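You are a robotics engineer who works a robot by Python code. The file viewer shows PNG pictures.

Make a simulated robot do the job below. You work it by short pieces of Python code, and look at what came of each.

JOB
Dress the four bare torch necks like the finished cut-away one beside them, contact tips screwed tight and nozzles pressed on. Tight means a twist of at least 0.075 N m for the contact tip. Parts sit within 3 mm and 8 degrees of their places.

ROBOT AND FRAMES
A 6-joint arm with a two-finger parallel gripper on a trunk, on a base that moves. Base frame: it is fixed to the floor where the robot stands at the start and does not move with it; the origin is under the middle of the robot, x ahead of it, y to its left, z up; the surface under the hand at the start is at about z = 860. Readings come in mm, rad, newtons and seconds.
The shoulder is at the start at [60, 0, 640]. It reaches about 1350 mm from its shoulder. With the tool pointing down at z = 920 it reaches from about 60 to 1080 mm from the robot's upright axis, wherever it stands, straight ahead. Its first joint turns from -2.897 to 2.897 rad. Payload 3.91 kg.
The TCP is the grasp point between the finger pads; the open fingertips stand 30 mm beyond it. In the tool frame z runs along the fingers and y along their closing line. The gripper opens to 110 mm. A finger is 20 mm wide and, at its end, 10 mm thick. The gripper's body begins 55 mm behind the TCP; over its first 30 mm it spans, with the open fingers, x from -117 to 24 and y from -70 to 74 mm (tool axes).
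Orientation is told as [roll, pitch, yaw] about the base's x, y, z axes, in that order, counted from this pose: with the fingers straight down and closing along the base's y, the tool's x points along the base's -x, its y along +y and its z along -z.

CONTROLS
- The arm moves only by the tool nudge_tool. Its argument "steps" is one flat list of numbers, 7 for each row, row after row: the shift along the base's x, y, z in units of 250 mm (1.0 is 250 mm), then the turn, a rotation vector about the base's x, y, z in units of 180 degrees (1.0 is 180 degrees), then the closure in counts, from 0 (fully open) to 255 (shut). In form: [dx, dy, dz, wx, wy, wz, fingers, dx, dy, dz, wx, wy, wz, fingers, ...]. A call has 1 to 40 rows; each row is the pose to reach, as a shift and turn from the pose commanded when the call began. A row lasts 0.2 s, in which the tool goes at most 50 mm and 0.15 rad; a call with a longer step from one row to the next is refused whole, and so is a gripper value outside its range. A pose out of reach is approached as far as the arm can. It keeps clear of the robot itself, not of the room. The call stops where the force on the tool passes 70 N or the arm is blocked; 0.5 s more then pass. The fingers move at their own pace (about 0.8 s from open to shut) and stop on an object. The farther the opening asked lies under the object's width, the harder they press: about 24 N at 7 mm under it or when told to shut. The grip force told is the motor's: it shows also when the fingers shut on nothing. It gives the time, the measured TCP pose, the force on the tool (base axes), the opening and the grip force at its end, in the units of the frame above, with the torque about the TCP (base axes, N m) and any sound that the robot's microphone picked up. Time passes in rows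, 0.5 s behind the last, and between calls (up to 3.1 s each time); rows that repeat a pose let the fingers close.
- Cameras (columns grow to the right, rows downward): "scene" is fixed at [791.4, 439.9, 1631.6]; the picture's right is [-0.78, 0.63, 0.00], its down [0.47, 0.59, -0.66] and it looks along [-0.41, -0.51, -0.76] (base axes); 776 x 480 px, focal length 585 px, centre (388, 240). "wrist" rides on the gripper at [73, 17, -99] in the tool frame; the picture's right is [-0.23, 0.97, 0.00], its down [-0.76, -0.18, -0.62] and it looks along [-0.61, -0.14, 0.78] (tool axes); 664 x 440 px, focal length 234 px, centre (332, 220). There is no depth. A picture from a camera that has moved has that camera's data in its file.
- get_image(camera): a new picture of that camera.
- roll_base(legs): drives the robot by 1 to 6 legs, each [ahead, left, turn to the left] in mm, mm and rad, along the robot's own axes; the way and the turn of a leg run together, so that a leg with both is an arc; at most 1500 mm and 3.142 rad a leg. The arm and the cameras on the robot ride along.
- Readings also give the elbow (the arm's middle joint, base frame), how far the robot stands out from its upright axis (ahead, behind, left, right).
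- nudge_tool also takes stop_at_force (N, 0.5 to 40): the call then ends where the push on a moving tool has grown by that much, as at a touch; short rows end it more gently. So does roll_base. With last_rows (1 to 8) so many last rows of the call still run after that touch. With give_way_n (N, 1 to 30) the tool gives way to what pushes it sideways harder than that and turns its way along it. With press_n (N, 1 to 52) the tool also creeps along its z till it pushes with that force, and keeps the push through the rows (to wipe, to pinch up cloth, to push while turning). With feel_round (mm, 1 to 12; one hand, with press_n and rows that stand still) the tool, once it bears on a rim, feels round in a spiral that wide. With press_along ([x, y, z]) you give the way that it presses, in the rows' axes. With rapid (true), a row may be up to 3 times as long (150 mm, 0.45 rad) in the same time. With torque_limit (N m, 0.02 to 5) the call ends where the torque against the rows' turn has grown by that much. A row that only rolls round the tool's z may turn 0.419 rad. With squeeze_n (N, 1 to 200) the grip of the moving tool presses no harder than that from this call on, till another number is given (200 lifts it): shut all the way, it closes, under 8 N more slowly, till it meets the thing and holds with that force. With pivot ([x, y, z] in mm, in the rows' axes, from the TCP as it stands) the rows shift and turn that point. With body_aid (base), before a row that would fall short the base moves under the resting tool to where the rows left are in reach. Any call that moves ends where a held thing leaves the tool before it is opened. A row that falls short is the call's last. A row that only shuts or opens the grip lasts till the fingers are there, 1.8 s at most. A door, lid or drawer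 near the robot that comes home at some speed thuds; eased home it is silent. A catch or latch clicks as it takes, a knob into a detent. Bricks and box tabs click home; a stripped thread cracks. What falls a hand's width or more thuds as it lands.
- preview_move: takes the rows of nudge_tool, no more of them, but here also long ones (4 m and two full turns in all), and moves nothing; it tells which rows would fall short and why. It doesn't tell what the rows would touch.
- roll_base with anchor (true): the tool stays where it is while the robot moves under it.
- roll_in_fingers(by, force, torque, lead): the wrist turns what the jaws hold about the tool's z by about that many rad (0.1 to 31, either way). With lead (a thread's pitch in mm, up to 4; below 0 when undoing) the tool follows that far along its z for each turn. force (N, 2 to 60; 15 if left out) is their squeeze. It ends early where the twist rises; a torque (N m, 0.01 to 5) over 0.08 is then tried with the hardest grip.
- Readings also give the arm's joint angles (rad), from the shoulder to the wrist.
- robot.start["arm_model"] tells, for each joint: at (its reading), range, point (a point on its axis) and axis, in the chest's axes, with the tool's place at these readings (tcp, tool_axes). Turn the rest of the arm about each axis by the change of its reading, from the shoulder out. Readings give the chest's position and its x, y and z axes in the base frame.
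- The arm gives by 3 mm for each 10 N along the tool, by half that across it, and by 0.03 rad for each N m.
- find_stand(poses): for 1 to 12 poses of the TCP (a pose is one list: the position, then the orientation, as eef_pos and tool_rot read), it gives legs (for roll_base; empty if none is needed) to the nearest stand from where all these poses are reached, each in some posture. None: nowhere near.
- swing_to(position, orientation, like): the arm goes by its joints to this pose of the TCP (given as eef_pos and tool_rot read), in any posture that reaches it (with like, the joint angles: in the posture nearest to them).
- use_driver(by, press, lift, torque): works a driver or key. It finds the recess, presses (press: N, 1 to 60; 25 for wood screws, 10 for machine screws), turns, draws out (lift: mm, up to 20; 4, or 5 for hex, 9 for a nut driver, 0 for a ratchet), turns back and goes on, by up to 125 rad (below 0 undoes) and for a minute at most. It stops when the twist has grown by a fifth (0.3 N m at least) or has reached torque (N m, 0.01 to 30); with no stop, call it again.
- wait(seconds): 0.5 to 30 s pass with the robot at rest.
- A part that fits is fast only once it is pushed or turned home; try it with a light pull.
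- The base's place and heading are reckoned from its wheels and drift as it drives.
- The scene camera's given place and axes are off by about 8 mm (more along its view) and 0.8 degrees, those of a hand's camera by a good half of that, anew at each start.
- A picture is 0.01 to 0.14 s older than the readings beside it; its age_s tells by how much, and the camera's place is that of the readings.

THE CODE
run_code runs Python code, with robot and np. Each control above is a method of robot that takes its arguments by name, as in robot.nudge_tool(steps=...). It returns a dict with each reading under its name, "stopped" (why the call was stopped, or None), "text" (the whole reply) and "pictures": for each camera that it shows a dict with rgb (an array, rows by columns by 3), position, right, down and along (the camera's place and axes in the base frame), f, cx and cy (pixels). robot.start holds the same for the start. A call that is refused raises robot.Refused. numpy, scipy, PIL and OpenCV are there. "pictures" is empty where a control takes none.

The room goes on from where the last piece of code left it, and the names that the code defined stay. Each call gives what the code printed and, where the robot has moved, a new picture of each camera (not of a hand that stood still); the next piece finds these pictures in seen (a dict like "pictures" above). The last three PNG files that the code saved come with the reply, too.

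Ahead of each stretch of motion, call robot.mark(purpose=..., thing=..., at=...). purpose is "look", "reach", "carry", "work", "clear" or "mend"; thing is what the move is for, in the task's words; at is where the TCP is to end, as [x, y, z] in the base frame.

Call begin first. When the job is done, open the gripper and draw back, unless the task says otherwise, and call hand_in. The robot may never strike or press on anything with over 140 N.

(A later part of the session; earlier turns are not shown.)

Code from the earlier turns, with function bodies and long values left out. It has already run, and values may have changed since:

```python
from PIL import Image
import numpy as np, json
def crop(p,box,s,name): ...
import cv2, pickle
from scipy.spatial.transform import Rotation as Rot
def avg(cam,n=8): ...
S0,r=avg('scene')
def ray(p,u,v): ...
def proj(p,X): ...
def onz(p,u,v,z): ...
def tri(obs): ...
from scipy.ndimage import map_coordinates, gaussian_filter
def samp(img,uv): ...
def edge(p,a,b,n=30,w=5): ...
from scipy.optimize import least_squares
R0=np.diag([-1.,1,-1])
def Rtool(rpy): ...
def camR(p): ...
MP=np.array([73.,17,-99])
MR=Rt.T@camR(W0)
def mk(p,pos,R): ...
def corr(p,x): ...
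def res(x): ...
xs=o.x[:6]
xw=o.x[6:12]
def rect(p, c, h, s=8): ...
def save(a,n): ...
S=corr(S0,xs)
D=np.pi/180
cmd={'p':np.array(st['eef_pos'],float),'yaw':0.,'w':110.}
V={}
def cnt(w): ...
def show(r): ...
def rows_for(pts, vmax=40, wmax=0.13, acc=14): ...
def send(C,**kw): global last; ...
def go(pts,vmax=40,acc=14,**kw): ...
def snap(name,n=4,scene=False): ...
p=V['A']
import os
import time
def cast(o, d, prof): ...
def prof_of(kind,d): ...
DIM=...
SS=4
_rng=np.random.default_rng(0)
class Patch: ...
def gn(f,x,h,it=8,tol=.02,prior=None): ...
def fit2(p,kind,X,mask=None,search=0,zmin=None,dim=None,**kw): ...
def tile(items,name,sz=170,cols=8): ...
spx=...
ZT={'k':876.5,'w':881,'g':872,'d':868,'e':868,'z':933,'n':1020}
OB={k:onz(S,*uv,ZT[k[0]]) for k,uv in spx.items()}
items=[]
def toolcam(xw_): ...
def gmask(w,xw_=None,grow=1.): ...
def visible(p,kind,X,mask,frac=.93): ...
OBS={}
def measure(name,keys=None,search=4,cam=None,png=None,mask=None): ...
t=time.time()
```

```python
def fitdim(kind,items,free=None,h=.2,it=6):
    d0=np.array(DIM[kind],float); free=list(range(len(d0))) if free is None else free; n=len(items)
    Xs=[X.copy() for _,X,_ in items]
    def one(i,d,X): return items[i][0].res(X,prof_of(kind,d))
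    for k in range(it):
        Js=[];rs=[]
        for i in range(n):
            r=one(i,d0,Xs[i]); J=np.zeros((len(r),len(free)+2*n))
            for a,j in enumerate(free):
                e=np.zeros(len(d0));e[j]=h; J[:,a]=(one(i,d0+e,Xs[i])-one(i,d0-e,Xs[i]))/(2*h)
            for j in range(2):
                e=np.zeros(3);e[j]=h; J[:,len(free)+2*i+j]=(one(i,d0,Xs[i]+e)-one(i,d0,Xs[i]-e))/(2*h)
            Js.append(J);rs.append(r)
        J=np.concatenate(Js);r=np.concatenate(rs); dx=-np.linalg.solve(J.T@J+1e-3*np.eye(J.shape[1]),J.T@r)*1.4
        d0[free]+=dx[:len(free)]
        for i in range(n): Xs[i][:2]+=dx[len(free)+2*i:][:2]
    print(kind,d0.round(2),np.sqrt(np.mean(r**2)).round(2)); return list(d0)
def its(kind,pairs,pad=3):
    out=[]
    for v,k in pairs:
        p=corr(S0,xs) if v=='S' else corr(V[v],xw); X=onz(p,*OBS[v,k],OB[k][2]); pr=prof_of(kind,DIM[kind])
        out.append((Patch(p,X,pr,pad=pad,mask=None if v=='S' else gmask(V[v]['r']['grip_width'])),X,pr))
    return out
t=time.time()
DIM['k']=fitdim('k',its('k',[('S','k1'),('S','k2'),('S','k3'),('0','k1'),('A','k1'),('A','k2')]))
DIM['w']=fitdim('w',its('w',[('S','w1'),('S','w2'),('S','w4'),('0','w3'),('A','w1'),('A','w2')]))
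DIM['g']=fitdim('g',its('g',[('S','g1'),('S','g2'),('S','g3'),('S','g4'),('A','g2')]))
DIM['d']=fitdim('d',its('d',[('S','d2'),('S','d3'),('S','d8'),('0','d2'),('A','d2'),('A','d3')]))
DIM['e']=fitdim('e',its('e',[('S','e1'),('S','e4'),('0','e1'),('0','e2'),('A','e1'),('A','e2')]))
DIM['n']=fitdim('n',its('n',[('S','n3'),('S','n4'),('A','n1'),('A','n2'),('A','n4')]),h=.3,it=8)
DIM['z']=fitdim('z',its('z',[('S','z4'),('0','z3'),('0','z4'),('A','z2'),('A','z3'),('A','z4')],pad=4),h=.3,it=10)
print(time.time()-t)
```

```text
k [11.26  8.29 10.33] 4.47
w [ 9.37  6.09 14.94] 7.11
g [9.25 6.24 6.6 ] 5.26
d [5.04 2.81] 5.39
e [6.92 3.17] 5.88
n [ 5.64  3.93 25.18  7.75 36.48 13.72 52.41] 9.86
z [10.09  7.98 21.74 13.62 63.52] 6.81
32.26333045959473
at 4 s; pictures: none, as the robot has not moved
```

```python
FE={}
def finger_edges(name,zlo=-8,ztipfree=True,skip=()):
    p=V[name]; w=p['r']['grip_width']; tc=toolcam(xw); out=[]
    for s in(-1,1):
        for key,a,b in(('tip',(7.5,s*w/2,30),(-7.5,s*w/2,30)),('far',(-10,s*w/2,25),(-10,s*w/2,zlo))):
            if (s,key) in skip: continue
            ua,ub=proj(tc,[a,b]); e,o,t=edge(p,ua,ub,n=12,w=2.5)
            c=np.polyfit(t,o,1); ok=np.abs(o-np.polyval(c,t))<.35
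            if ok.sum()>=6: c=np.polyfit(t[ok],o[ok],1); ok=np.abs(o-np.polyval(c,t))<.25
            if ok.sum()<7: print(name,s,key,'poor'); continue
            d=(ub-ua)/np.linalg.norm(ub-ua);nn=np.array([-d[1],d[0]]); tt=t[ok][[0,-1]]
            out.append((s,key,w,ua+tt[:,None]*(ub-ua)+np.polyval(c,tt)[:,None]*nn)); print(name,s,key,np.polyval(c,[0,1]).round(2),ok.sum())
    FE[name]=out
finger_edges('0');finger_edges('A')
def remeasure_scene(keys=None):
    Sx=corr(S0,xs)
    for k in (keys or OB):
        X,e,pa=fit2(Sx,k[0],onz(Sx,*OBS['S',k],OB[k][2])); OBS['S',k]=proj(Sx,X)
remeasure_scene()
measure('0',search=0);measure('A',search=3)
BAD={('A','d1'),('A','d4'),('S','z1'),('S','n1')}
DV={}; FG=np.array([10.,30,0]) # pad half width, tip z, gap offset
def BA(sp=.8,sr=.002,verbose=True):
    global xs,xw,FG
    views=sorted({v for v,k in OBS if v!='S'}); ks=list(OB); kinds=sorted({k[0] for k in ks})
    ob={v:[(ks.index(k),uv) for (vv,k),uv in OBS.items() if vv==v and (vv,k) not in BAD and k in ks] for v in views+['S']}
    ob={v:(np.array([a for a,b in o],int),np.array([b for a,b in o])) for v,o in ob.items()}
    kk=np.array([kinds.index(k[0]) for k in ks]); nv=len(views)
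    def un(x): return x[:6],x[6:12],x[12:15],x[15:17],x[17:17+len(kinds)],x[17+len(kinds):17+len(kinds)+6*nv].reshape(-1,6),x[17+len(kinds)+6*nv:].reshape(-1,2)
    def pts(x):
        _,_,_,tl,zk,_,xy=un(x); return np.c_[xy,zk[kk]+(xy-[550,0])@tl]
    def res(x,lab=False):
        a,b,fg,tl,zk,dv,xy=un(x); X=pts(x); r=[];L={}
        for i,v in enumerate(views+['S']):
            if not len(ob[v][0]): continue
            c=corr(S0,a) if v=='S' else viewcam(v,b,dv[i]); e=proj(c,X[ob[v][0]])-ob[v][1]; L[v]=e; r.append(e.ravel()/.2)
        tc=toolcam(b)
        for v,o in FE.items():
            ee=[]
            for s,key,w,uv in o:
                y=s*(w/2+fg[2]); A,B=proj(tc,[(5,y,fg[1]),(-5,y,fg[1])] if key=='tip' else [(-fg[0],y,25),(-fg[0],y,0)]); d=(B-A)/np.linalg.norm(B-A); ee+=list((uv-A)@[-d[1],d[0]])
            L['f'+v]=np.array(ee); r.append(np.array(ee)/.3)
        r+=[a[:3]/[8,8,10],a[3:]/.012,b[:3]/[3,3,6],b[3:]/.007,(fg-[10,30,0])/[.3,.5,.3],tl/.0005,(dv/[sp,sp,sp,sr,sr,sr]).ravel()]
        z=dict(zip(kinds,zk)); r.append(np.array([(z['d']-z['e'])/.1]))
        return L if lab else np.concatenate(r)
    x0=np.r_[xs,xw,FG,0,0,[np.mean([OB[k][2] for k in ks if k[0]==c]) for c in kinds],np.concatenate([DV.get(v,np.zeros(6)) for v in views]),np.concatenate([OB[k][:2] for k in ks])]
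    o=least_squares(res,x0,loss='soft_l1',f_scale=1.5,x_scale='jac'); xs,xw,FG,tl,zk,dv,xy=un(o.x)
    sd=np.sqrt(np.diag(np.linalg.pinv(o.jac.T@o.jac)))
    for k,X in zip(ks,pts(o.x)): OB[k]=X
    for v,d in zip(views,dv): DV[v]=d
    print('cost',round(o.cost,1),'n',len(o.fun),'\nxs',xs.round(4),'\nxw',xw.round(4),sd[6:12].round(4),'\nFG',FG.round(2),'tilt',tl.round(4),dict(zip(kinds,zk.round(1))),sd[17].round(2))
    L=res(o.x,True)
    for v in views: print(v,DV[v][:3].round(2),(DV[v][3:]*1e3).round(1),'rms',np.sqrt(np.mean(L[v]**2)).round(2) if v in L else None,L.get('f'+v,np.zeros(0)).round(1))
    for v in views+['S']:
        if v in L:
            for i,e in zip(ob[v][0],L[v]):
                if np.abs(e).max()>.5 and verbose: print('  big',v,ks[i],e.round(2))
def viewcam(v,b=None,dv=None):
    # the camera of a picture: reading + noise about the TCP + mount error
    p=V[v]; b=xw if b is None else b; dv=DV.get(v,np.zeros(6)) if dv is None else dv
    R=camR(p); tcp=p['position']-R@MR.T@MP; dR=Rot.from_rotvec(dv[3:]).as_matrix(); R=dR@R
    return mk(p,tcp+dv[:3]+R@MR.T@MP+R@b[:3],R@Rot.from_rotvec(b[3:]).as_matrix())
BA()
for k in OB: print(k,OB[k].round(1),end='; ')
```

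```text
0 -1 tip [-2.34 -2.28] 12
0 -1 far [-0.83 -2.31] 7
0 1 tip [-0.49 -0.23] 12
0 1 far [-0.92 -1.18] 12
A -1 tip [-1.95 -1.73] 12
A -1 far [-0.87 -0.79] 9
A 1 tip [-1.16 -0.81] 12
A 1 far [-1.45 -1.76] 11
k1 [ 0.2 -0.1] 5.2; k2 [ 0.3 -0.4] 4.3; w3 [ 0.2 -0.5] 6.5; g2 [0.7 0.9] 6.9; z1 [0.9 2.1] 6.2; z2 [0.9 1.9] 7.1; z3 [1.  1.6] 6.6; z4 [1.1 1.1] 6.8; n3 [ 0.4 -0.9] 13.2; d1 [0.6 0.3] 5.5; d2 [ 0.5 -0. ] 4.6; d3 [0.3 0.4] 4.6; e1 [0.4 0.3] 5.4; e2 [0.2 0.2] 6.2; 
k1 [-1.6  0.4] 4.3; k2 [-1.5 -0.5] 4.1; w1 [-1.3  0.4] 7.3; w2 [-1.3  0. ] 7.1; w3 [-1.7 -0.2] 7.7; w4 [-1.7 -1.6] 8.3; g2 [-1.  -0.1] 5.3; z1 [-1.2  4. ] 6.7; z2 [-1.1  3.6] 6.8; z3 [-1.  3.] 7.5; z4 [-0.8  2.3] 6.3; n1 [-2.5  0.6] 11.7; n2 [-2.6 -0.3] 13.0; n4 [-2.9 -1.7] 10.0; d1 [-1.  0.] 12.7; d2 [-1.5 -0.4] 4.8; d3 [-1.6 -0.5] 5.1; d4 [-1.6 -1.4] 13.9; e1 [-1.1  0.1] 5.7; e2 [-1.3 -0.2] 6.3; 
cost 10.8 n 170 
xs [ 1.12224e+01  1.78320e+00 -6.14000e-01  5.10000e-03  2.00000e-04
  8.70000e-03] 
xw [-8.8300e-02 -5.8130e-01  6.0265e+00  2.2000e-03 -1.0000e-03 -4.1000e-03] [0.3797 0.593  0.7784 0.0034 0.0025 0.0019] 
FG [10.   29.96  0.39] tilt [-0.  0.] {'d': np.float64(867.3), 'e': np.float64(867.4), 'g': np.float64(871.8), 'k': np.float64(875.5), 'n': np.float64(1020.7), 'w': np.float64(879.7), 'z': np.float64(932.1)} 2.13
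0 [-0.66 -0.11 -0.44] [-1.3  0.1 -0.4] rms 0.04 [ 0.1 -0.1  0.1 -1.  -0.1  0.1 -0.   0. ]
A [0.74 0.05 0.45] [0.7 0.3 1.1] rms 0.04 [-0.   0.1  0.1  0.4 -0.   0.2 -0.1 -0.1]
k1 [523.5   5.1 875.5]; k2 [544.3 115.3 875.5]; k3 [484.1 145.2 875.5]; k4 [521.5 204.6 875.5]; w1 [475.5  -8.8 879.7]; w2 [469.9  34.2 879.7]; w3 [547.6  59.  879.7]; w4 [570.3 212.2 879.7]; g1 [479.8  86.  871.8]; g2 [559.6 157.6 871.8]; g3 [486.2 206.7 871.8]; g4 [504.4 249.9 871.8]; z1 [ 501.9 -237.4  932.1]; z2 [ 507.9 -177.7  932.1]; z3 [ 513.8 -118.   932.1]; z4 [519.8 -58.4 932.1]; n1 [ 645.3 -156.1 1020.7]; n2 [ 654.1  -66.7 1020.7]; n3 [ 663.1   22.6 1020.7]; n4 [ 672.   112.  1020.7]; d1 [566.9  57.4 867.3]; d2 [572.7 116.9 867.3]; d3 [578.8 176.5 867.3]; d4 [584.9 236.2 867.3]; d5 [457.7  68.4 867.3]; d6 [463.7 128.1 867.3]; d7 [469.5 187.6 867.3]; d8 [475.7 247.2 867.3]; e1 [512.   62.7 867.4]; e2 [518.  122.4 867.4]; e3 [524.1 181.9 867.4]; e4 [530.4 241.7 867.4];
at 4 s; pictures: none, as the robot has not moved
```

```python
def tool_of(v):
    c=viewcam(v); tc=toolcam(xw); R=camR(c)@camR(tc).T; return c['position']-R@tc['position'],R
def intool(c,p,R): return mk(c,R.T@(c['position']-p),R.T@camR(c))
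for v in('0','A'):
    p_,R_=tool_of(v); print(v,p_.round(2),Rot.from_matrix(R_@R0).as_euler('xyz').round(4),V[v]['cmd'],V[v]['r']['eef_pos'])
Sx=corr(S0,xs); c0=intool(Sx,*tool_of('0')); cA=intool(Sx,*tool_of('A'))
for a,b in[((127.5,58.3),(219,187)),((95,14),(194,140)),((158,34),(254,169))]: print(tri([(c0,*a),(cA,*b)]))
crop(V['A']['scene'],(180,50,390,220),5,'a.png')
RAD={'k':11.3,'w':9.4,'g':9.3,'d':5,'e':7,'z':13.6,'n':13.7}
def clear(k,yaw,w,gone=(),studs=True):
    R=Rtool([0,0,yaw])[:2,:2]; m=99,None
    for j,X in OB.items():
        if j==k or j in gone or j[0]=='n' or (j[0] in 'de' and not studs): continue
        q=np.abs(R.T@(X-OB[k])[:2]); d=np.hypot(max(q[0]-10,0),max(q[1]-(w/2+11),0))-RAD[j[0]]
        if d<m[0]: m=d,j
    return m
gone=[]
for k in 'k1 k2 k3 k4 w1 w2 w3 w4 g1 g2 g3 g4'.split():
    print(k,[(y,round(float(clear(k,y*D,2*RAD[k[0]]+12,gone,k[0]=='g')[0]),1)) for y in range(-135,-29,15)]); gone.append(k)
```

```text
0 [ 522.96 -280.54 1200.49] [-0.0013  0.0011  0.0006] (array([ 524.6, -279.6, 1198.9]), 0.0) [524.6, -279.6, 1198.9]
A [ 513.33  -69.09 1122.56] [-0.0042 -0.0014 -0.2101] (array([ 515.,  -70., 1120.]), np.float64(-0.20943951023931956)) [514.2, -66.7, 1122.1]
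(array([-108.95007611,   40.20305628,  -46.77756778]), [array([-0.4, -0.1]), array([0.4, 0.1])])
(array([-116.87700797,    1.42171783,  -90.02795375]), [array([-0.1, -0. ]), array([0.1, 0. ])])
(array([-68.87366816,  56.7978471 , -71.16604344]), [array([0.1, 0. ]), array([-0.1, -0. ])])
k1 [(-135, 21.7), (-120, 17.4), (-105, 12.0), (-90, 10.7), (-75, 12.2), (-60, 10.9), (-45, 11.5), (-30, 16.4)]
k2 [(-135, 21.3), (-120, 25.0), (-105, 25.5), (-90, 23.0), (-75, 17.6), (-60, 10.6), (-45, 6.1), (-30, 6.7)]
k3 [(-135, 27.2), (-120, 34.2), (-105, 37.4), (-90, 38.0), (-75, 32.9), (-60, 29.4), (-45, 24.0), (-30, 20.5)]
k4 [(-135, 4.2), (-120, -2.6), (-105, -2.9), (-90, -2.3), (-75, -3.9), (-60, 0.3), (-45, 7.2), (-30, 12.3)]
w1 [(-135, 8.8), (-120, 15.0), (-105, 20.6), (-90, 23.5), (-75, 23.5), (-60, 20.6), (-45, 15.0), (-30, 8.8)]
w2 [(-135, 24.5), (-120, 30.5), (-105, 33.3), (-90, 32.5), (-75, 28.2), (-60, 21.7), (-45, 16.8), (-30, 15.2)]
w3 [(-135, 35.5), (-120, 36.5), (-105, 36.8), (-90, 35.4), (-75, 37.2), (-60, 41.5), (-45, 47.7), (-30, 52.9)]
w4 [(-135, 27.2), (-120, 33.4), (-105, 36.2), (-90, 35.3), (-75, 30.7), (-60, 24.2), (-45, 19.6), (-30, 18.2)]
g1 [(-135, 5.9), (-120, 6.2), (-105, 4.6), (-90, 2.5), (-75, -3.8), (-60, -3.4), (-45, -3.3), (-30, -4.7)]
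g2 [(-135, 9.0), (-120, 9.6), (-105, 7.9), (-90, 3.9), (-75, -1.7), (-60, -5.0), (-45, -4.4), (-30, -5.0)]
g3 [(-135, 9.9), (-120, 9.9), (-105, 7.8), (-90, 4.1), (-75, -0.9), (-60, -5.0), (-45, -5.0), (-30, -5.0)]
g4 [(-135, -4.4), (-120, -6.7), (-105, -6.1), (-90, -7.0), (-75, -2.9), (-60, -3.0), (-45, 3.4), (-30, 8.5)]
at 4 s; pictures: a.png
```

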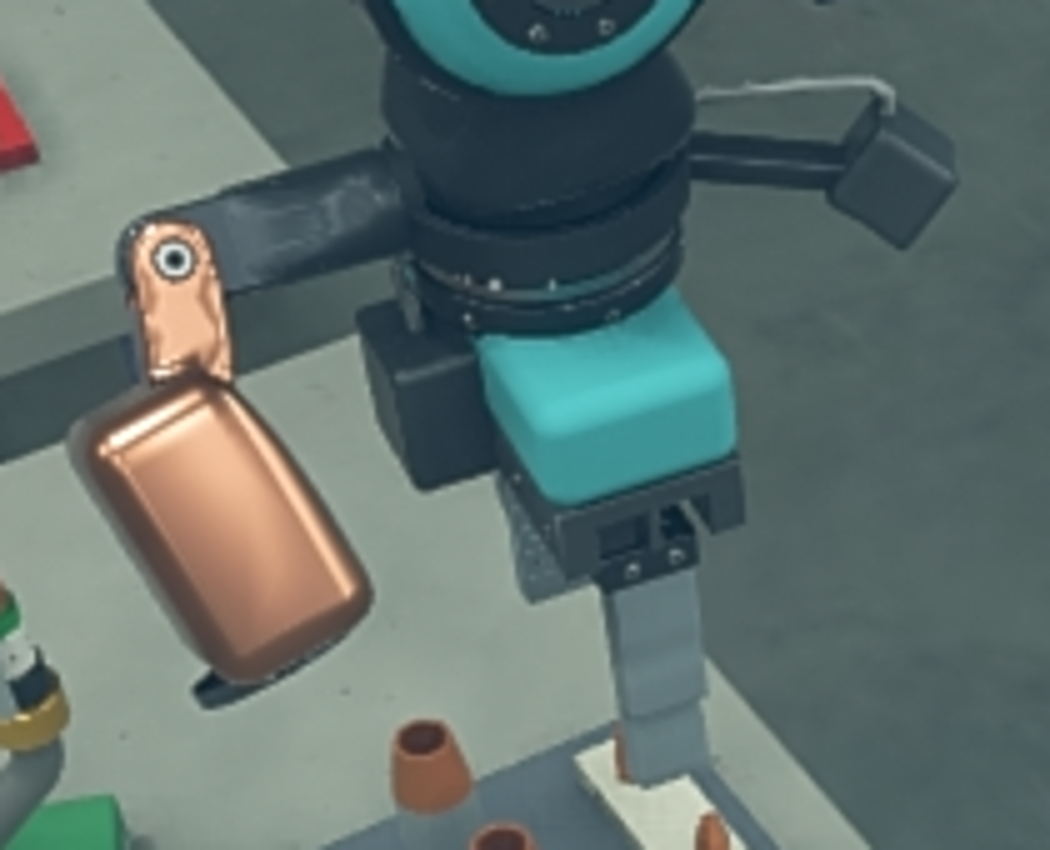

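```python
r=go([(523,-2,1000,-72*D,45)])
p=snap('B',6,True)
measure('B',search=4,png='a.png'); finger_edges('B')
BA()
for v in('0','A','B'):
    p_,R_=tool_of(v); print(v,p_.round(2),Rot.from_matrix(R_@R0).as_euler('xyz').round(4),(p_-V[v]['cmd'][0]).round(2),(p_-V[v]['r']['eef_pos']).round(2),V[v]['r']['chest position'],V[v]['r']['chest axes'][2])
```

```text
{'clock': 6.5, 'eef_pos': [520.8, -1.3, 1001.9], 'tool_rot': [-0.006, 0.001, -1.257], 'wrist_force': [0.0, 0.0, -0.6], 'moment': [0.02, 0.02, -0.01], 'grip_width': 45.8, 'grip_force': 0.1, 'stopped': None} cmd [ 523.   -2. 1000.] -72.0
k1 [-0.7  0.4] 5.9; w1 [-0.4  0.4] 7.2; w2 [-0.4  0.3] 7.4; w3 [-0.8  0.3] 8.9; z3 [-0.3  1.4] 8.9; z4 [-0.6  1.1] 4.8; d1 [-1.   0.3] 10.8; d5 [-0.5  0.1] 5.5; e1 [-0.5  0.6] 6.0; 
B -1 tip [0.73 0.8 ] 9
B -1 far poor
B 1 tip [-0.87 -0.08] 11
B 1 far [-0.2  -0.42] 8
cost 15.8 n 200 
xs [ 1.12961e+01  2.51510e+00 -8.22200e-01  5.50000e-03  5.00000e-04
  7.70000e-03] 
xw [-2.6000e-02 -5.6440e-01  6.3303e+00  3.0000e-03 -1.2000e-03 -4.5000e-03] [0.3351 0.5234 0.6327 0.0025 0.0022 0.0017] 
FG [ 9.97 29.96  0.3 ] tilt [-0.  0.] {'d': np.float64(866.3), 'e': np.float64(866.3), 'g': np.float64(870.8), 'k': np.float64(874.6), 'n': np.float64(1019.7), 'w': np.float64(878.7), 'z': np.float64(931.1)} 1.37
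0 [-0.73 -0.26 -0.52] [-1.3  0.3  0. ] rms 0.04 [-0.  -0.1  0.  -1.1 -0.1  0.1 -0.1 -0. ]
A [0.49 0.17 0.13] [0.8 0.4 1.5] rms 0.05 [-0.   0.   0.1  0.3 -0.1  0.1 -0.2 -0.2]
B [0.22 0.01 0.38] [-0.2 -0.3 -0.6] rms 0.06 [ 0.1  0.2 -0.3  0.5  0.3  0.2]
0 [ 522.89 -280.69 1200.4 ] [-0.0013  0.0013  0.001 ] [-1.71 -1.09  1.5 ] [-1.71 -1.09  1.5 ] [60.9, -0.2, 639.7] [0.0024, -0.0009, 1.0]
A [ 513.08  -68.96 1122.24] [-0.0042 -0.0012 -0.2097] [-1.92  1.04  2.24] [-1.12 -2.26  0.14] [60.5, 0.3, 639.8] [0.0019, -0.0001, 1.0]
B [ 521.17   -1.37 1001.56] [-0.0061  0.0015 -1.2545] [-1.83  0.63  1.56] [ 0.37 -0.07 -0.34] [61.1, -1.1, 638.9] [0.002, 0.0, 1.0]
at 6 s; pictures: scene, wrist, a.png
```

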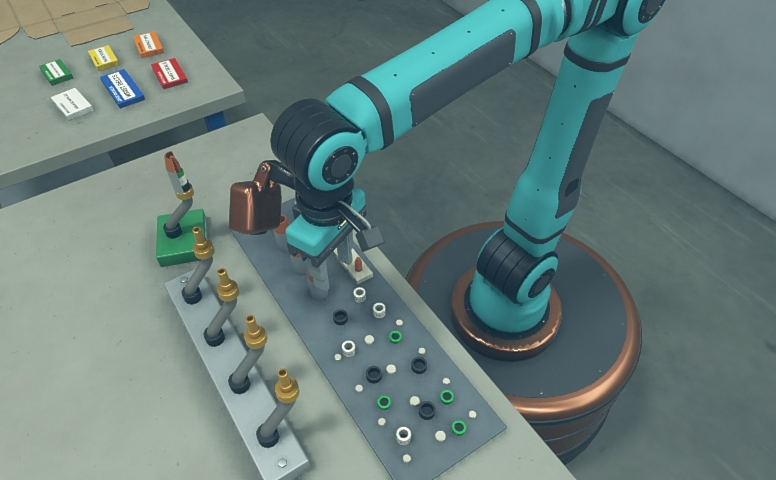

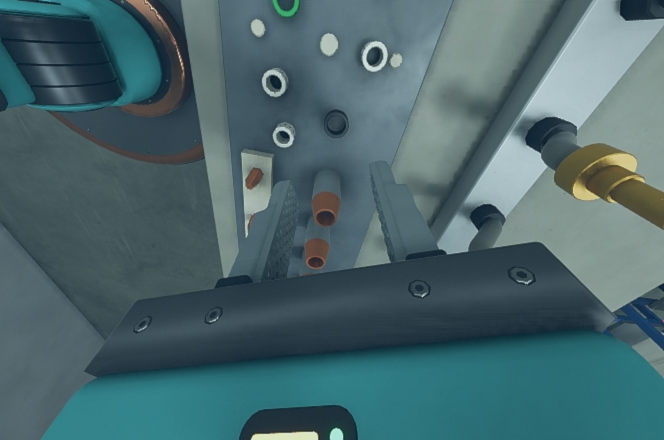

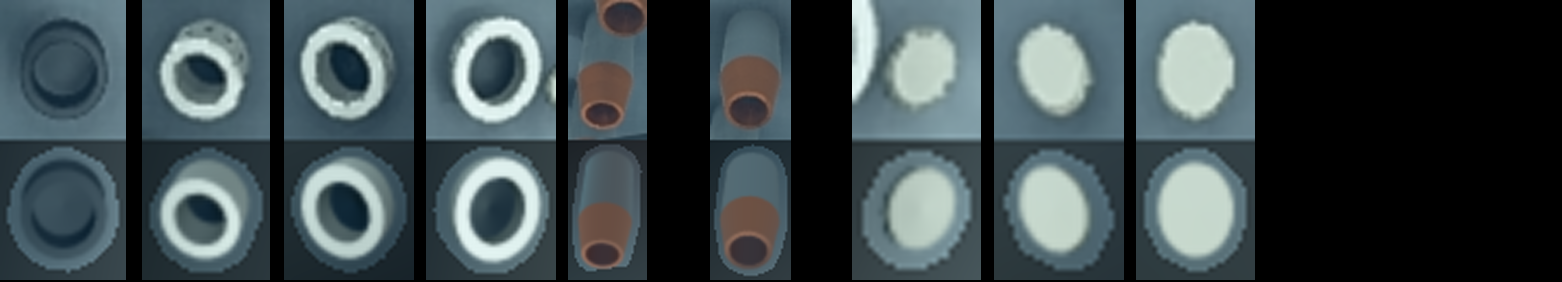

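```python
Sx=corr(S0,xs)
def boxdraw(v,name,box,s=5):
    c=intool(Sx,*tool_of(v)); im=Image.fromarray(V[v]['scene']['rgb']).crop(box); im=np.array(im.resize((im.width*s,im.height*s),Image.BICUBIC))
    for z,col in((-55,(255,0,0)),(-85,(0,0,255))):
        q=(proj(c,[(-117,-25,z),(-117,25,z),(-70,25,z),(-70,-25,z)])-box[:2])*s; cv2.polylines(im,[q.astype(np.int32)],True,col,1)
    q=(proj(c,[(-24,-55,-55),(-24,55,-55),(24,55,-55),(24,-55,-55)])-box[:2])*s; cv2.polylines(im,[q.astype(np.int32)],True,(255,255,0),1)
    save(im,name)
boxdraw('A','a.png',(180,50,390,220)); boxdraw('B','b.png',(210,140,400,320))
```

```text
at 6 s; pictures: a.png, b.png
```

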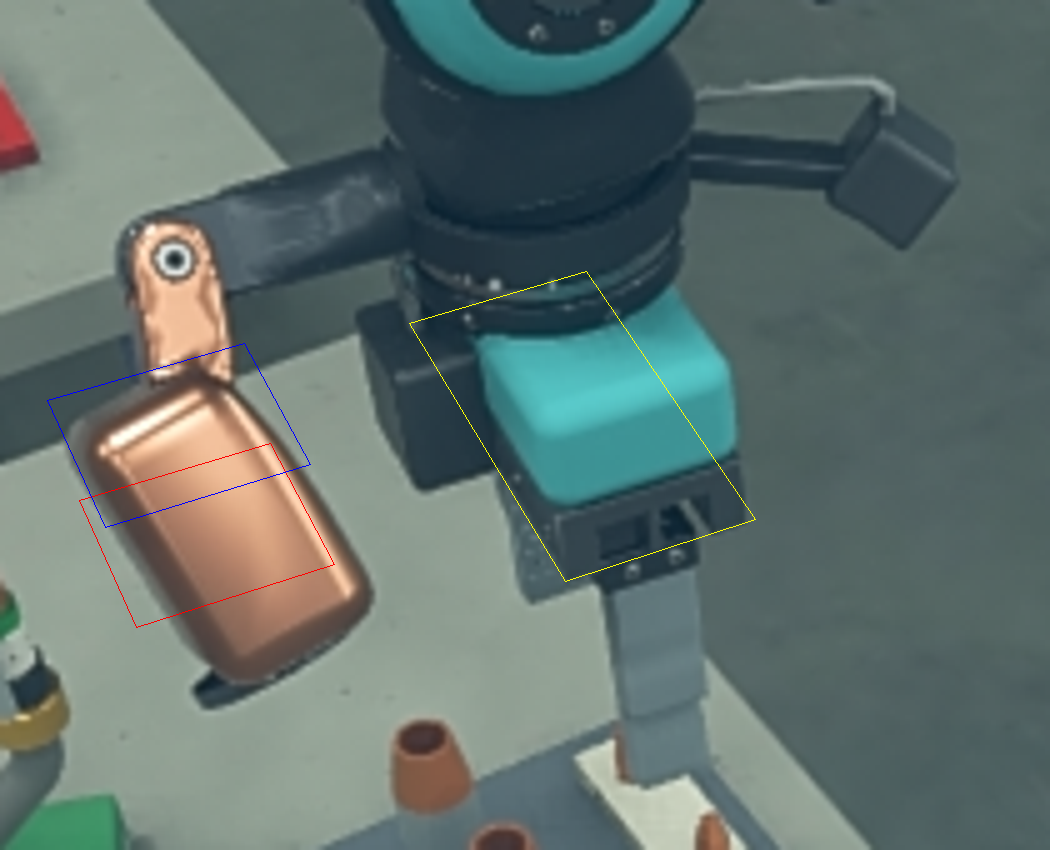

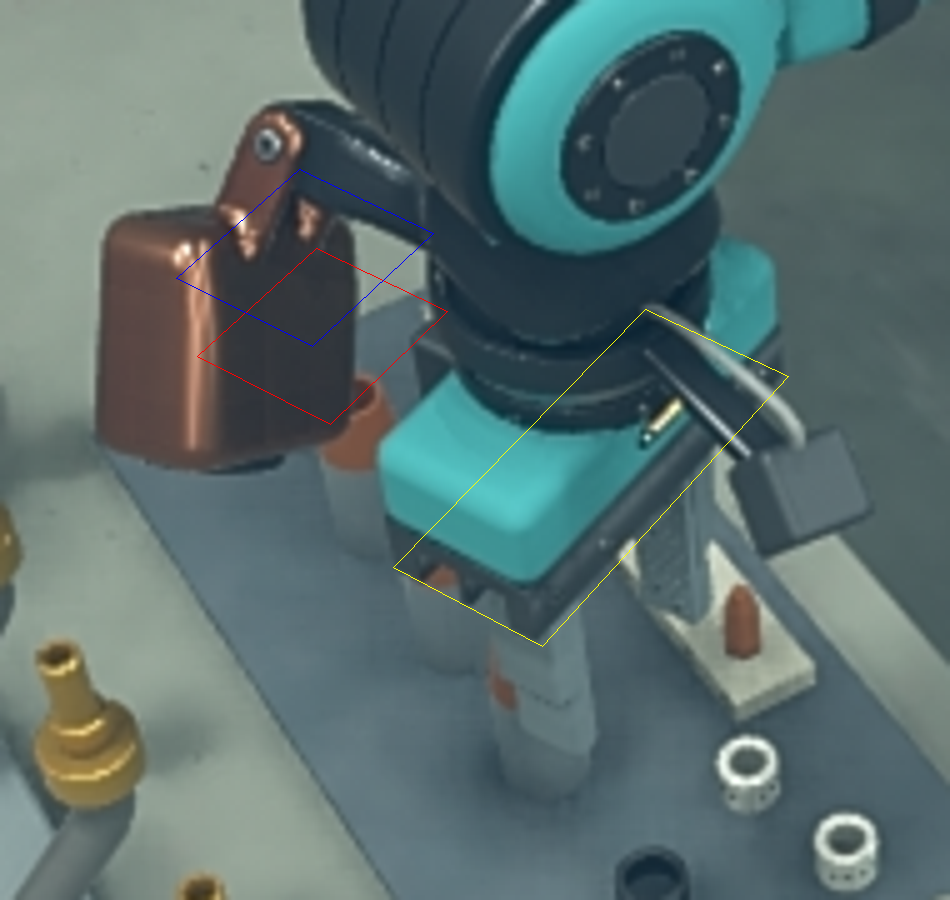

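```python
cB=intool(Sx,*tool_of('B')); cA=intool(Sx,*tool_of('A'))
for a,b in[((221,191),(230,228)),((254.4,169),(250,233)),((214.8,102),(263.4,168.6)),((199,140),(231,187)),((222,126),(247,190)),((228,186),(230,228))]: 
    X,e=tri([(cA,*a),(cB,*b)]); print(X.round(0),e)
for z in(-45,-55,-65): print(z,[onz(cB,u,v,z).round(0)[:2] for u,v in[(230,228),(250,234),(265,233),(280,224)]],onz(cA,221,191,z).round(0))
for k in OB: print(k,OB[k].round(1),end='; ')
```

```text
[-111.   67.  -64.] [array([0.1, 0.2]), array([ 0. , -0.2])]
[-71.  69. -81.] [array([0.3, 0.3]), array([ 0. , -0.4])]
[ -86.   11. -137.] [array([-0.2, -0.3]), array([0. , 0.3])]
[-115.   44. -119.] [array([0.7, 0.8]), array([-0. , -0.9])]
[ -88.   42. -126.] [array([0.8, 0.9]), array([-0., -1.])]
[-103.   73.  -73.] [array([-0.1, -0.1]), array([-0. ,  0.1])]
-45 [array([-126.,   57.]), array([-96.,  50.]), array([-80.,  38.]), array([-74.,  15.])] [-109.   46.  -45.]
-55 [array([-118.,   62.]), array([-89.,  56.]), array([-73.,  44.]), array([-67.,  21.])] [-110.   57.  -55.]
-65 [array([-110.,   68.]), array([-81.,  62.]), array([-66.,  50.]), array([-59.,  27.])] [-111.   68.  -65.]
k1 [523.2   5.2 874.6]; k2 [543.9 115.5 874.6]; k3 [483.6 145.5 874.6]; k4 [521.1 204.9 874.6]; w1 [475.1  -8.7 878.7]; w2 [469.5  34.3 878.7]; w3 [547.2  59.2 878.7]; w4 [569.9 212.6 878.7]; g1 [479.3  86.2 870.8]; g2 [559.2 157.9 870.8]; g3 [485.7 207.  870.8]; g4 [503.9 250.3 870.8]; z1 [ 501.8 -237.5  931.1]; z2 [ 507.7 -177.8  931.1]; z3 [ 513.7 -118.   931.1]; z4 [519.6 -58.3 931.1]; n1 [ 645.3 -156.  1019.7]; n2 [ 654.1  -66.5 1019.7]; n3 [ 663.    22.9 1019.7]; n4 [ 671.9  112.3 1019.7]; d1 [566.5  57.6 866.3]; d2 [572.4 117.3 866.3]; d3 [578.4 176.9 866.3]; d4 [584.5 236.6 866.3]; d5 [457.2  68.5 866.3]; d6 [463.2 128.3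 866.3]; d7 [468.9 187.9 866.3]; d8 [475.1 247.6 866.3]; e1 [511.7  63.1 866.3]; e2 [517.6 122.7 866.3]; e3 [523.6 182.2 866.3]; e4 [529.8 242.1 866.3];
at 6 s; pictures: none, as the robot has not moved
```

```python
OFF=np.array([-1.8,.6,1.6])
SAMPLE=np.array([612,-288.,1053])
NTOP={n:1020. for n in('n1','n2','n3','n4')}
GONE=set()
def hand_clear(C,skip=(),held=0):
    C=np.vstack([[*cmd['p'],cmd['yaw'],cmd['w']],C]); t=np.linspace(0,len(C)-1,len(C)*4); C=np.stack([np.interp(t,np.arange(len(C)),C[:,i]) for i in range(5)],1)
    obs=[('sample',*SAMPLE[:2],16,SAMPLE[2])]
    for n in NTOP: obs+=[(n,*OB[n][:2],14,NTOP[n]),(n+'tube',OB[n][0]+22,OB[n][1]-2,16,955)]
    for k,X in OB.items():
        if k[0] in 'kwgzt' and k not in GONE: obs.append((k,*X[:2],RAD.get(k[0],7),X[2]))
    best={}
    for q in C:
        P_=q[:3]+OFF; R=Rtool([0,0,q[3]])[:2,:2]; w=q[4]
        boxes={'housing':(-122,-55,10,74,-58),'body':(-50,24,-56,56,-55),'cam':(55,95,-3,37,-80),'finger':(-10,10,-w/2-11,w/2+11,30),'fingerup':(-11,11,-w/2-17,w/2+17,10)}
        if held: boxes['held']=(-13,13,-13,13,30+held)
        for b,(x0,x1,y0,y1,zb) in boxes.items():
            for nm,x,y,r,zt in obs:
                if nm in skip and b in('finger','fingerup','held'): continue
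                a=R.T@(np.array([x,y])-P_[:2]); dh=np.hypot(max(x0-a[0],0,a[0]-x1),max(y0-a[1],0,a[1]-y1))-r; dz=P_[2]-zb-zt
                d=np.hypot(dh,dz) if dh>0 and dz>0 else max(dh,dz)
                if d<best.get(b,(1e9,))[0]: best[b]=(round(float(d),1),nm)
    return best
def plan(pts,skip=(),held=0,minc=3,**kw):
    C=rows_for([(*(np.array(q[:3],float)-OFF),q[3],q[4]) for q in pts],**kw); b=hand_clear(C,skip,held); print('rows',len(C),b)
    assert min(v[0] for v in b.values())>=minc,'too close'
    return C
X=OB['k1']
C=plan([(X[0],X[1],935,-90*D,35),(X[0],X[1],897.5,-90*D,35)],skip=('k1',),vmax=25,acc=9)
r=send(C)
p=snap('C',6)
it=measure('C',search=3,png='a.png'); finger_edges('C',zlo=5)
BA()
for v in('A','B','C'):
    p_,R_=tool_of(v); print(v,p_.round(2),Rot.from_matrix(R_@R0).as_euler('xyz').round(4),(p_-V[v]['cmd'][0]).round(2),(p_-V[v]['r']['eef_pos']).round(2))
print('ring in tool',R_.T@(OB['k1']-p_))
crop(p,(260,130,420,270),7,'b.png')
```

```text
rows 7 {'housing': (24.4, 'z4'), 'body': (21.4, 'z4'), 'cam': (95.4, 'n3'), 'finger': (10.5, 'w1'), 'fingerup': (9.8, 'w1')}
{'clock': 8.4, 'eef_pos': [523.4, 6.4, 898.1], 'tool_rot': [-0.004, -0.001, -1.574], 'wrist_force': [0.2, 0.0, -0.2], 'moment': [0.03, 0.02, -0.03], 'grip_width': 35.0, 'grip_force': 0.0, 'stopped': None} cmd [524.95   4.57 895.9 ] -90.0
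k1 [-0.4  0.1] 5.5; w2 [-0.  -0.3] 9.0; w3 [-1.  -0.6] 7.8; g1 [-0.1 -1.1] 4.9; d1 [-1.2 -0.5] 8.6; d5 [ 0.  -0.8] 7.3; e1 [-0.5 -0.7] 6.4; 
C -1 tip [1.25 0.41] 8
C -1 far [0.74 0.83] 11
C 1 tip poor
C 1 far [-1.99 -2.08] 11
cost 30.0 n 226 
xs [ 1.17131e+01  2.49060e+00 -1.97120e+00  5.70000e-03  5.00000e-04
  7.90000e-03] 
xw [ 6.8000e-03 -5.3420e-01  5.4703e+00  2.8000e-03 -1.7000e-03 -4.2000e-03] [0.3204 0.508  0.6076 0.0023 0.0022 0.0017] 
FG [ 9.92 29.96  0.56] tilt [-0. -0.] {'d': np.float64(866.1), 'e': np.float64(866.1), 'g': np.float64(870.6), 'k': np.float64(874.4), 'n': np.float64(1019.9), 'w': np.float64(878.7), 'z': np.float64(931.2)} 1.11
0 [-0.8  -0.51 -0.55] [-1.5  0.3  0.4] rms 0.05 [ 0.1 -0.   0.1 -1.  -0.2  0.  -0.1 -0.1]
A [ 0.46  0.14 -0.09] [0.7 0.6 1.8] rms 0.04 [-0.1 -0.   0.   0.3 -0.   0.2 -0.1 -0. ]
B [-0.05 -0.22 -0.05] [-0.4 -0.1 -0.3] rms 0.08 [-0.1  0.  -0.1  0.7  0.6  0.5]
C [0.35 0.53 0.77] [ 0.1 -0.3 -0.7] rms 0.06 [ 0.4 -0.3  0.1  0.1 -1.2 -1.2]
A [ 513.05  -69.   1122.02] [-0.0043 -0.0011 -0.2095] [-1.95  1.    2.02] [-1.15 -2.3  -0.08]
B [ 520.9    -1.61 1001.13] [-0.0063  0.0014 -1.2542] [-2.1   0.39  1.13] [ 0.1  -0.31 -0.77]
C [523.39   5.82 897.69] [-0.0057  0.0027 -1.5738] [-1.56  1.25  1.79] [-0.01 -0.58 -0.41]
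ring in tool [-0.59368327 -0.39378    23.26046173]
at 8 s; pictures: scene, wrist, a.png, b.png
```

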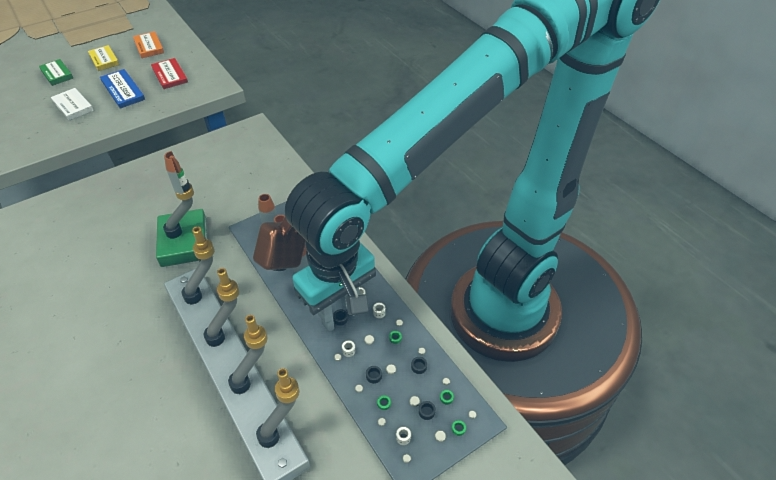

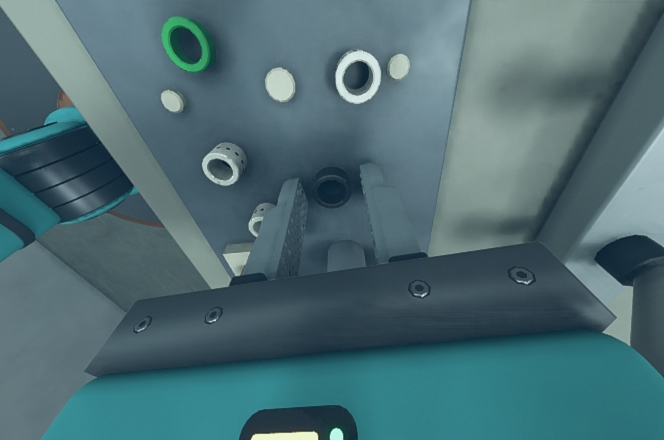

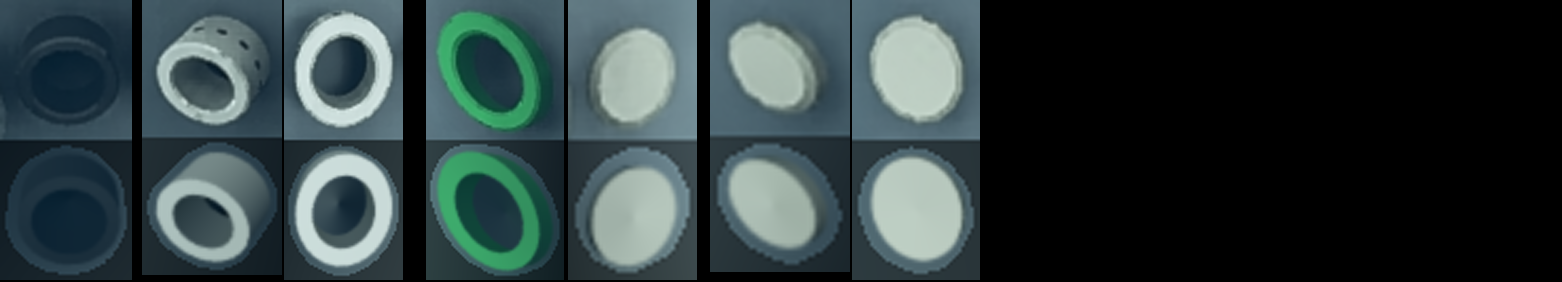

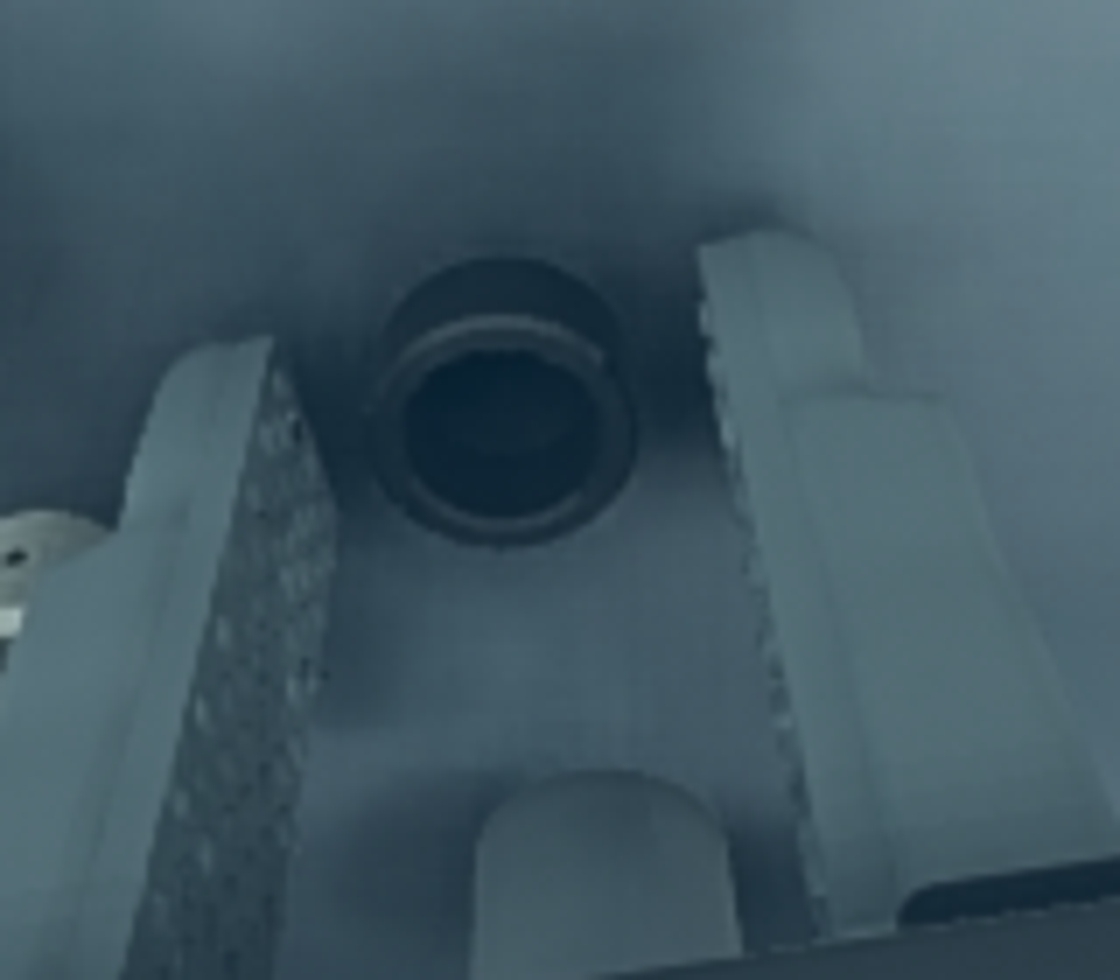

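```python
FE['C']=[f for f in FE['C'] if f[0]==-1]; FE['B']=[f for f in FE['B'] if f[1]=='far']
BA()
def grip(w=0,**kw): return send([[*cmd['p'],cmd['yaw'],w]],**kw)
r=grip(0,squeeze_n=20)
p=snap('Cg',4)
crop(p,(280,140,400,240),8,'b.png')
GONE.add('k1')
assert 18<r['grip_width']<24
cmd['w']=0
N=OB['n1']; X=cmd['p']+OFF
robot.mark(purpose='carry',thing='black ring onto the first torch neck',at=[float(N[0]),float(N[1]),1018])
def shut(C): C=C.copy(); C[:,4]=0; return C
cmd['w']=22
C=plan([(X[0],X[1],925,-90*D,22),(550,-35,1040,-90*D,22),(615,-120,1094,-90*D,22),(N[0],N[1],1089,-90*D,22)],held=4,skip=('k1',))
r=send(shut(C))
p=snap('D',6)
crop(p,(270,110,410,250),7,'a.png')
```

```text
cost 19.1 n 220 
xs [ 1.11996e+01  2.69540e+00 -1.22700e+00  5.70000e-03  9.00000e-04
  8.00000e-03] 
xw [ 1.4410e-01 -5.5710e-01  5.9001e+00  3.0000e-03 -2.4000e-03 -4.2000e-03] [0.3293 0.5097 0.6202 0.0023 0.0022 0.0018] 
FG [ 9.9  29.96  0.42] tilt [-0. -0.] {'d': np.float64(865.9), 'e': np.float64(865.9), 'g': np.float64(870.4), 'k': np.float64(874.2), 'n': np.float64(1019.5), 'w': np.float64(878.4), 'z': np.float64(930.9)} 1.12
0 [-0.92 -0.49 -0.53] [-1.2  0.4  0.5] rms 0.05 [ 0.  -0.1  0.1 -1.1 -0.2  0.  -0.  -0.1]
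A [ 0.4   0.1  -0.12] [0.9 0.6 1.8] rms 0.04 [-0.1 -0.   0.   0.2 -0.1  0.1 -0.2 -0.2]
B [ 0.01 -0.21 -0.05] [-0.4 -0.2 -0.2] rms 0.08 [0.4 0.3]
C [0.41 0.54 0.81] [ 0.1 -0.3 -0.8] rms 0.06 [ 0.4 -0.2  0.1  0.1]
{'clock': 9.3, 'eef_pos': [525.4, 7.1, 897.5], 'tool_rot': [-0.003, -0.004, -1.575], 'wrist_force': [-0.8, 0.3, -0.1], 'moment': [-0.04, -0.01, 0.01], 'grip_width': 21.6, 'grip_force': 18.5, 'stopped': None} cmd [524.95   4.57 895.9 ] -90.0
rows 11 {'housing': (24.6, 'z4'), 'body': (21.6, 'z4'), 'cam': (92.8, 'n3'), 'finger': (17.3, 'w1'), 'fingerup': (14.4, 'w1'), 'held': (26.0, 'w1')}
{'clock': 11.9, 'eef_pos': [646.0, -156.2, 1091.1], 'tool_rot': [-0.003, -0.004, -1.575], 'wrist_force': [-0.1, 0.3, -0.2], 'moment': [0.02, 0.02, 0.0], 'grip_width': 21.6, 'grip_force': 18.7, 'stopped': None} cmd [ 646.94 -156.89 1087.4 ] -90.0
at 12 s; pictures: scene, wrist, b.png, a.png
```

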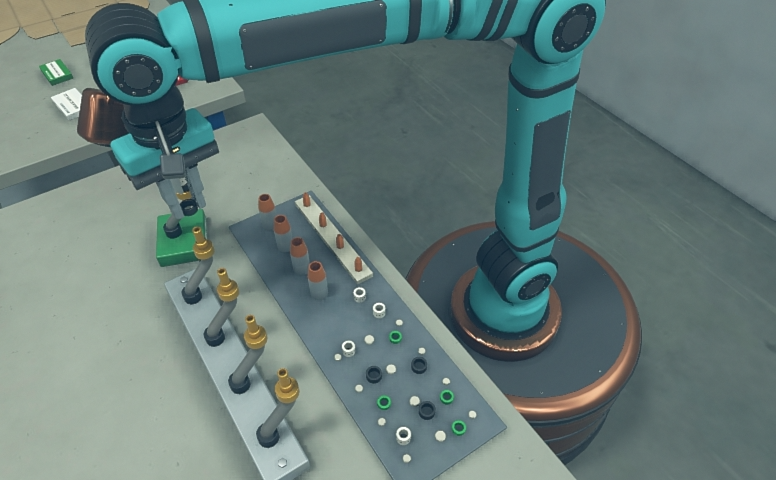

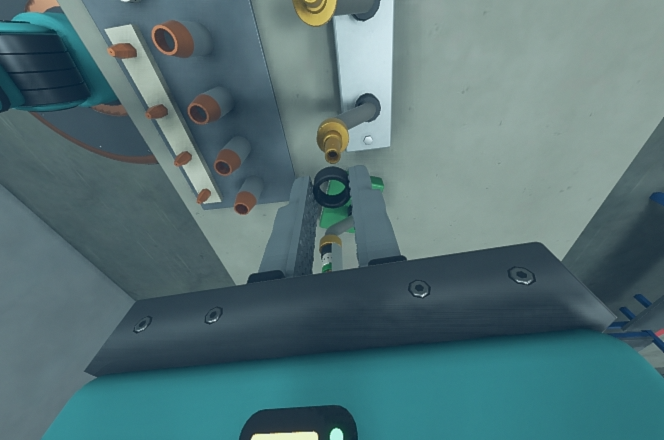

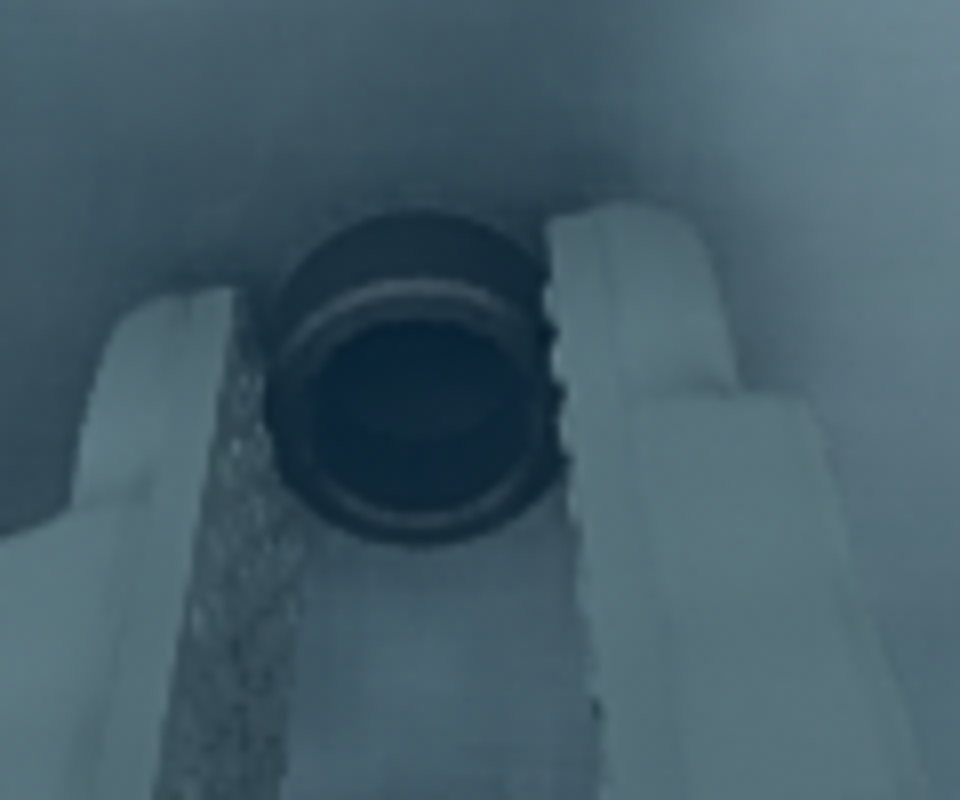

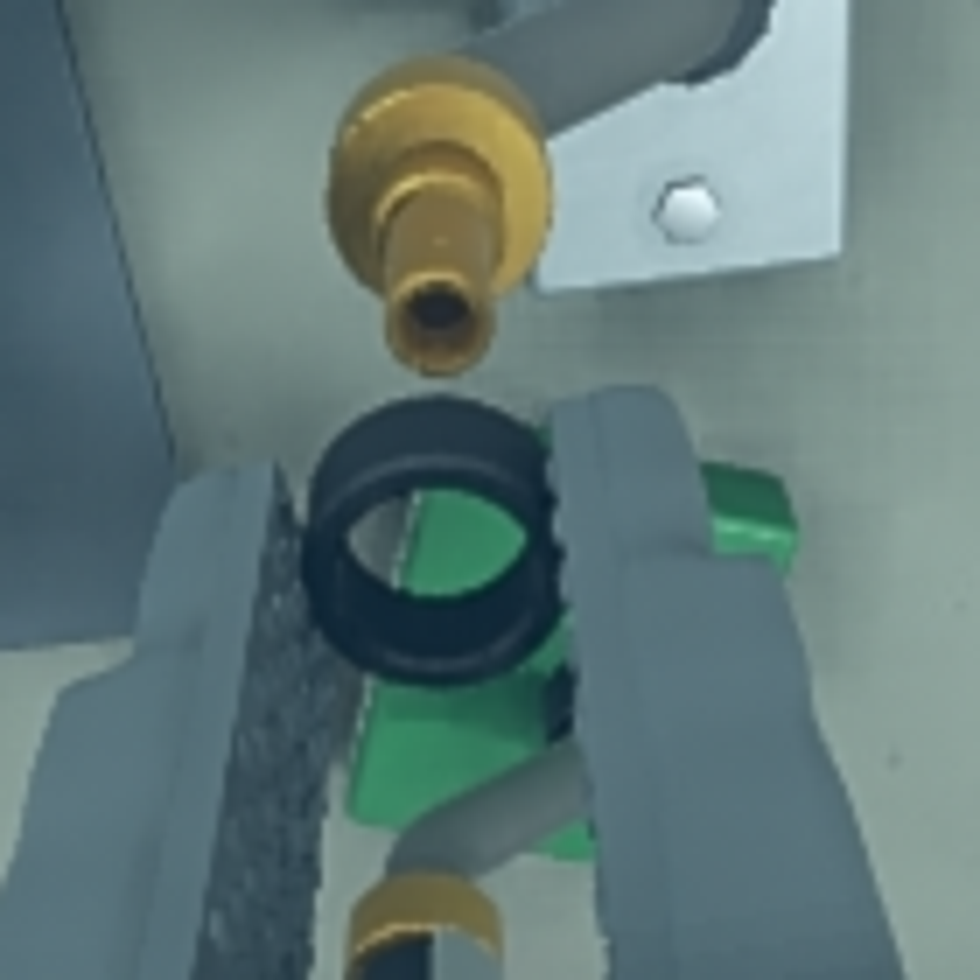

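```python
def prof_of(kind,d):
    if kind in 'kwg':
        ro,ri,h=d; c=.5; return [(ro-c,-h),(ro,-h+c),(ro,-c),(ro-c,0),(ri+c,0),(ri,-c),(ri,-h+c),(ri+c,-h),(0,-h)]
    if kind in 'de': ro,h=d; return [(ro,-h),(ro,0),(0,0)]
    if kind=='n': r1,ri,h1,r2,h2,r3,h3,rb,hb=d; return [(r3,-h3),(r3,-h2-.5),(r3-.5,-h2),(r2,-h2),(r2,-h1-.5),(r2-.5,-h1),(r1,-h1),(r1,-.5),(r1-.5,0),(ri,0),(rb,-hb),(rb,-30)]
    if kind=='z': rt,ri,hc,ro,h=d; return [(ro,-h),(ro,-hc),(rt,0),(ri,0),(ri,-h),(0,-h)]
def visible(p,kind,X,mask,frac=.93):
    prof=prof_of(kind,DIM[kind]); a=np.linspace(0,2*np.pi,16)
    if kind=='z': prof=prof[1:4]
    if kind=='n': prof=prof[1:9]
    pts=np.concatenate([np.stack([r*np.cos(a),r*np.sin(a),np.full(16,z)],1) for r,z in prof])+X
    if ((pts-p['position'])@p['along']).min()<20: return False
    uv=proj(p,pts).astype(int); ok=(uv[:,0]>=1)&(uv[:,0]<663)&(uv[:,1]>=1)&(uv[:,1]<439); ok[ok]=~mask[uv[ok,1],uv[ok,0]]
    return ok.mean()>=frac
DIM['n']=[5.6,4.2,25,7.7,36.4,13.7,49,3.2,1.5]
def its(kind,pairs,pad=3):
    out=[]
    for v,k in pairs:
        p=corr(S0,xs) if v=='S' else viewcam(v); X=onz(p,*OBS[v,k],OB[k][2]) if (v,k) in OBS else OB[k].copy(); pr=prof_of(kind,DIM[kind])
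        out.append((Patch(p,X,pr,pad=pad,mask=None if v=='S' else gmask(V[v]['r']['grip_width'])),X,pr))
    return out
t=time.time()
measure('D',keys=['n1','z1','z2','z3','z4'],search=2)
DIM['n']=fitdim('n',its('n',[('S','n4'),('A','n1'),('A','n2'),('A','n4'),('D','n1'),('B','n3')],pad=2),h=.25,it=6)
DIM['k']=fitdim('k',its('k',[('S','k2'),('A','k2'),('B','k1'),('C','k1')]),it=4)
DIM['w']=fitdim('w',its('w',[('S','w2'),('B','w1'),('B','w2'),('C','w2'),('C','w3')]),it=4)
DIM['g']=fitdim('g',its('g',[('S','g1'),('S','g2'),('A','g2'),('C','g1')]),it=4)
DIM['d']=fitdim('d',its('d',[('A','d2'),('B','d5'),('C','d5')]),it=4)
DIM['z']=fitdim('z',its('z',[('A','z3'),('A','z4'),('B','z4'),('D','z2'),('D','z3'),('D','z4')],pad=3),h=.3,it=5)
print(time.time()-t)
```

```text
n1 [-2.2  0.8] 8.6; z1 [-2.3  1.3] 6.5; z2 [-2.4  1.2] 5.0; z3 [-2.3  1.1] 6.0; z4 [-2.2  1.1] 6.3; 
n [ 5.85  4.18 24.84  7.93 36.89 13.99 50.43  2.68  1.84] 8.6
k [11.33  8.33 11.24] 4.58
w [ 9.51  6.22 15.56] 7.29
g [9.58 6.17 7.61] 4.12
d [5.01 3.35] 6.19
z [10.19  8.14 22.03 13.95 57.26] 5.6
39.98441529273987
at 12 s; pictures: none, as the robot has not moved
```

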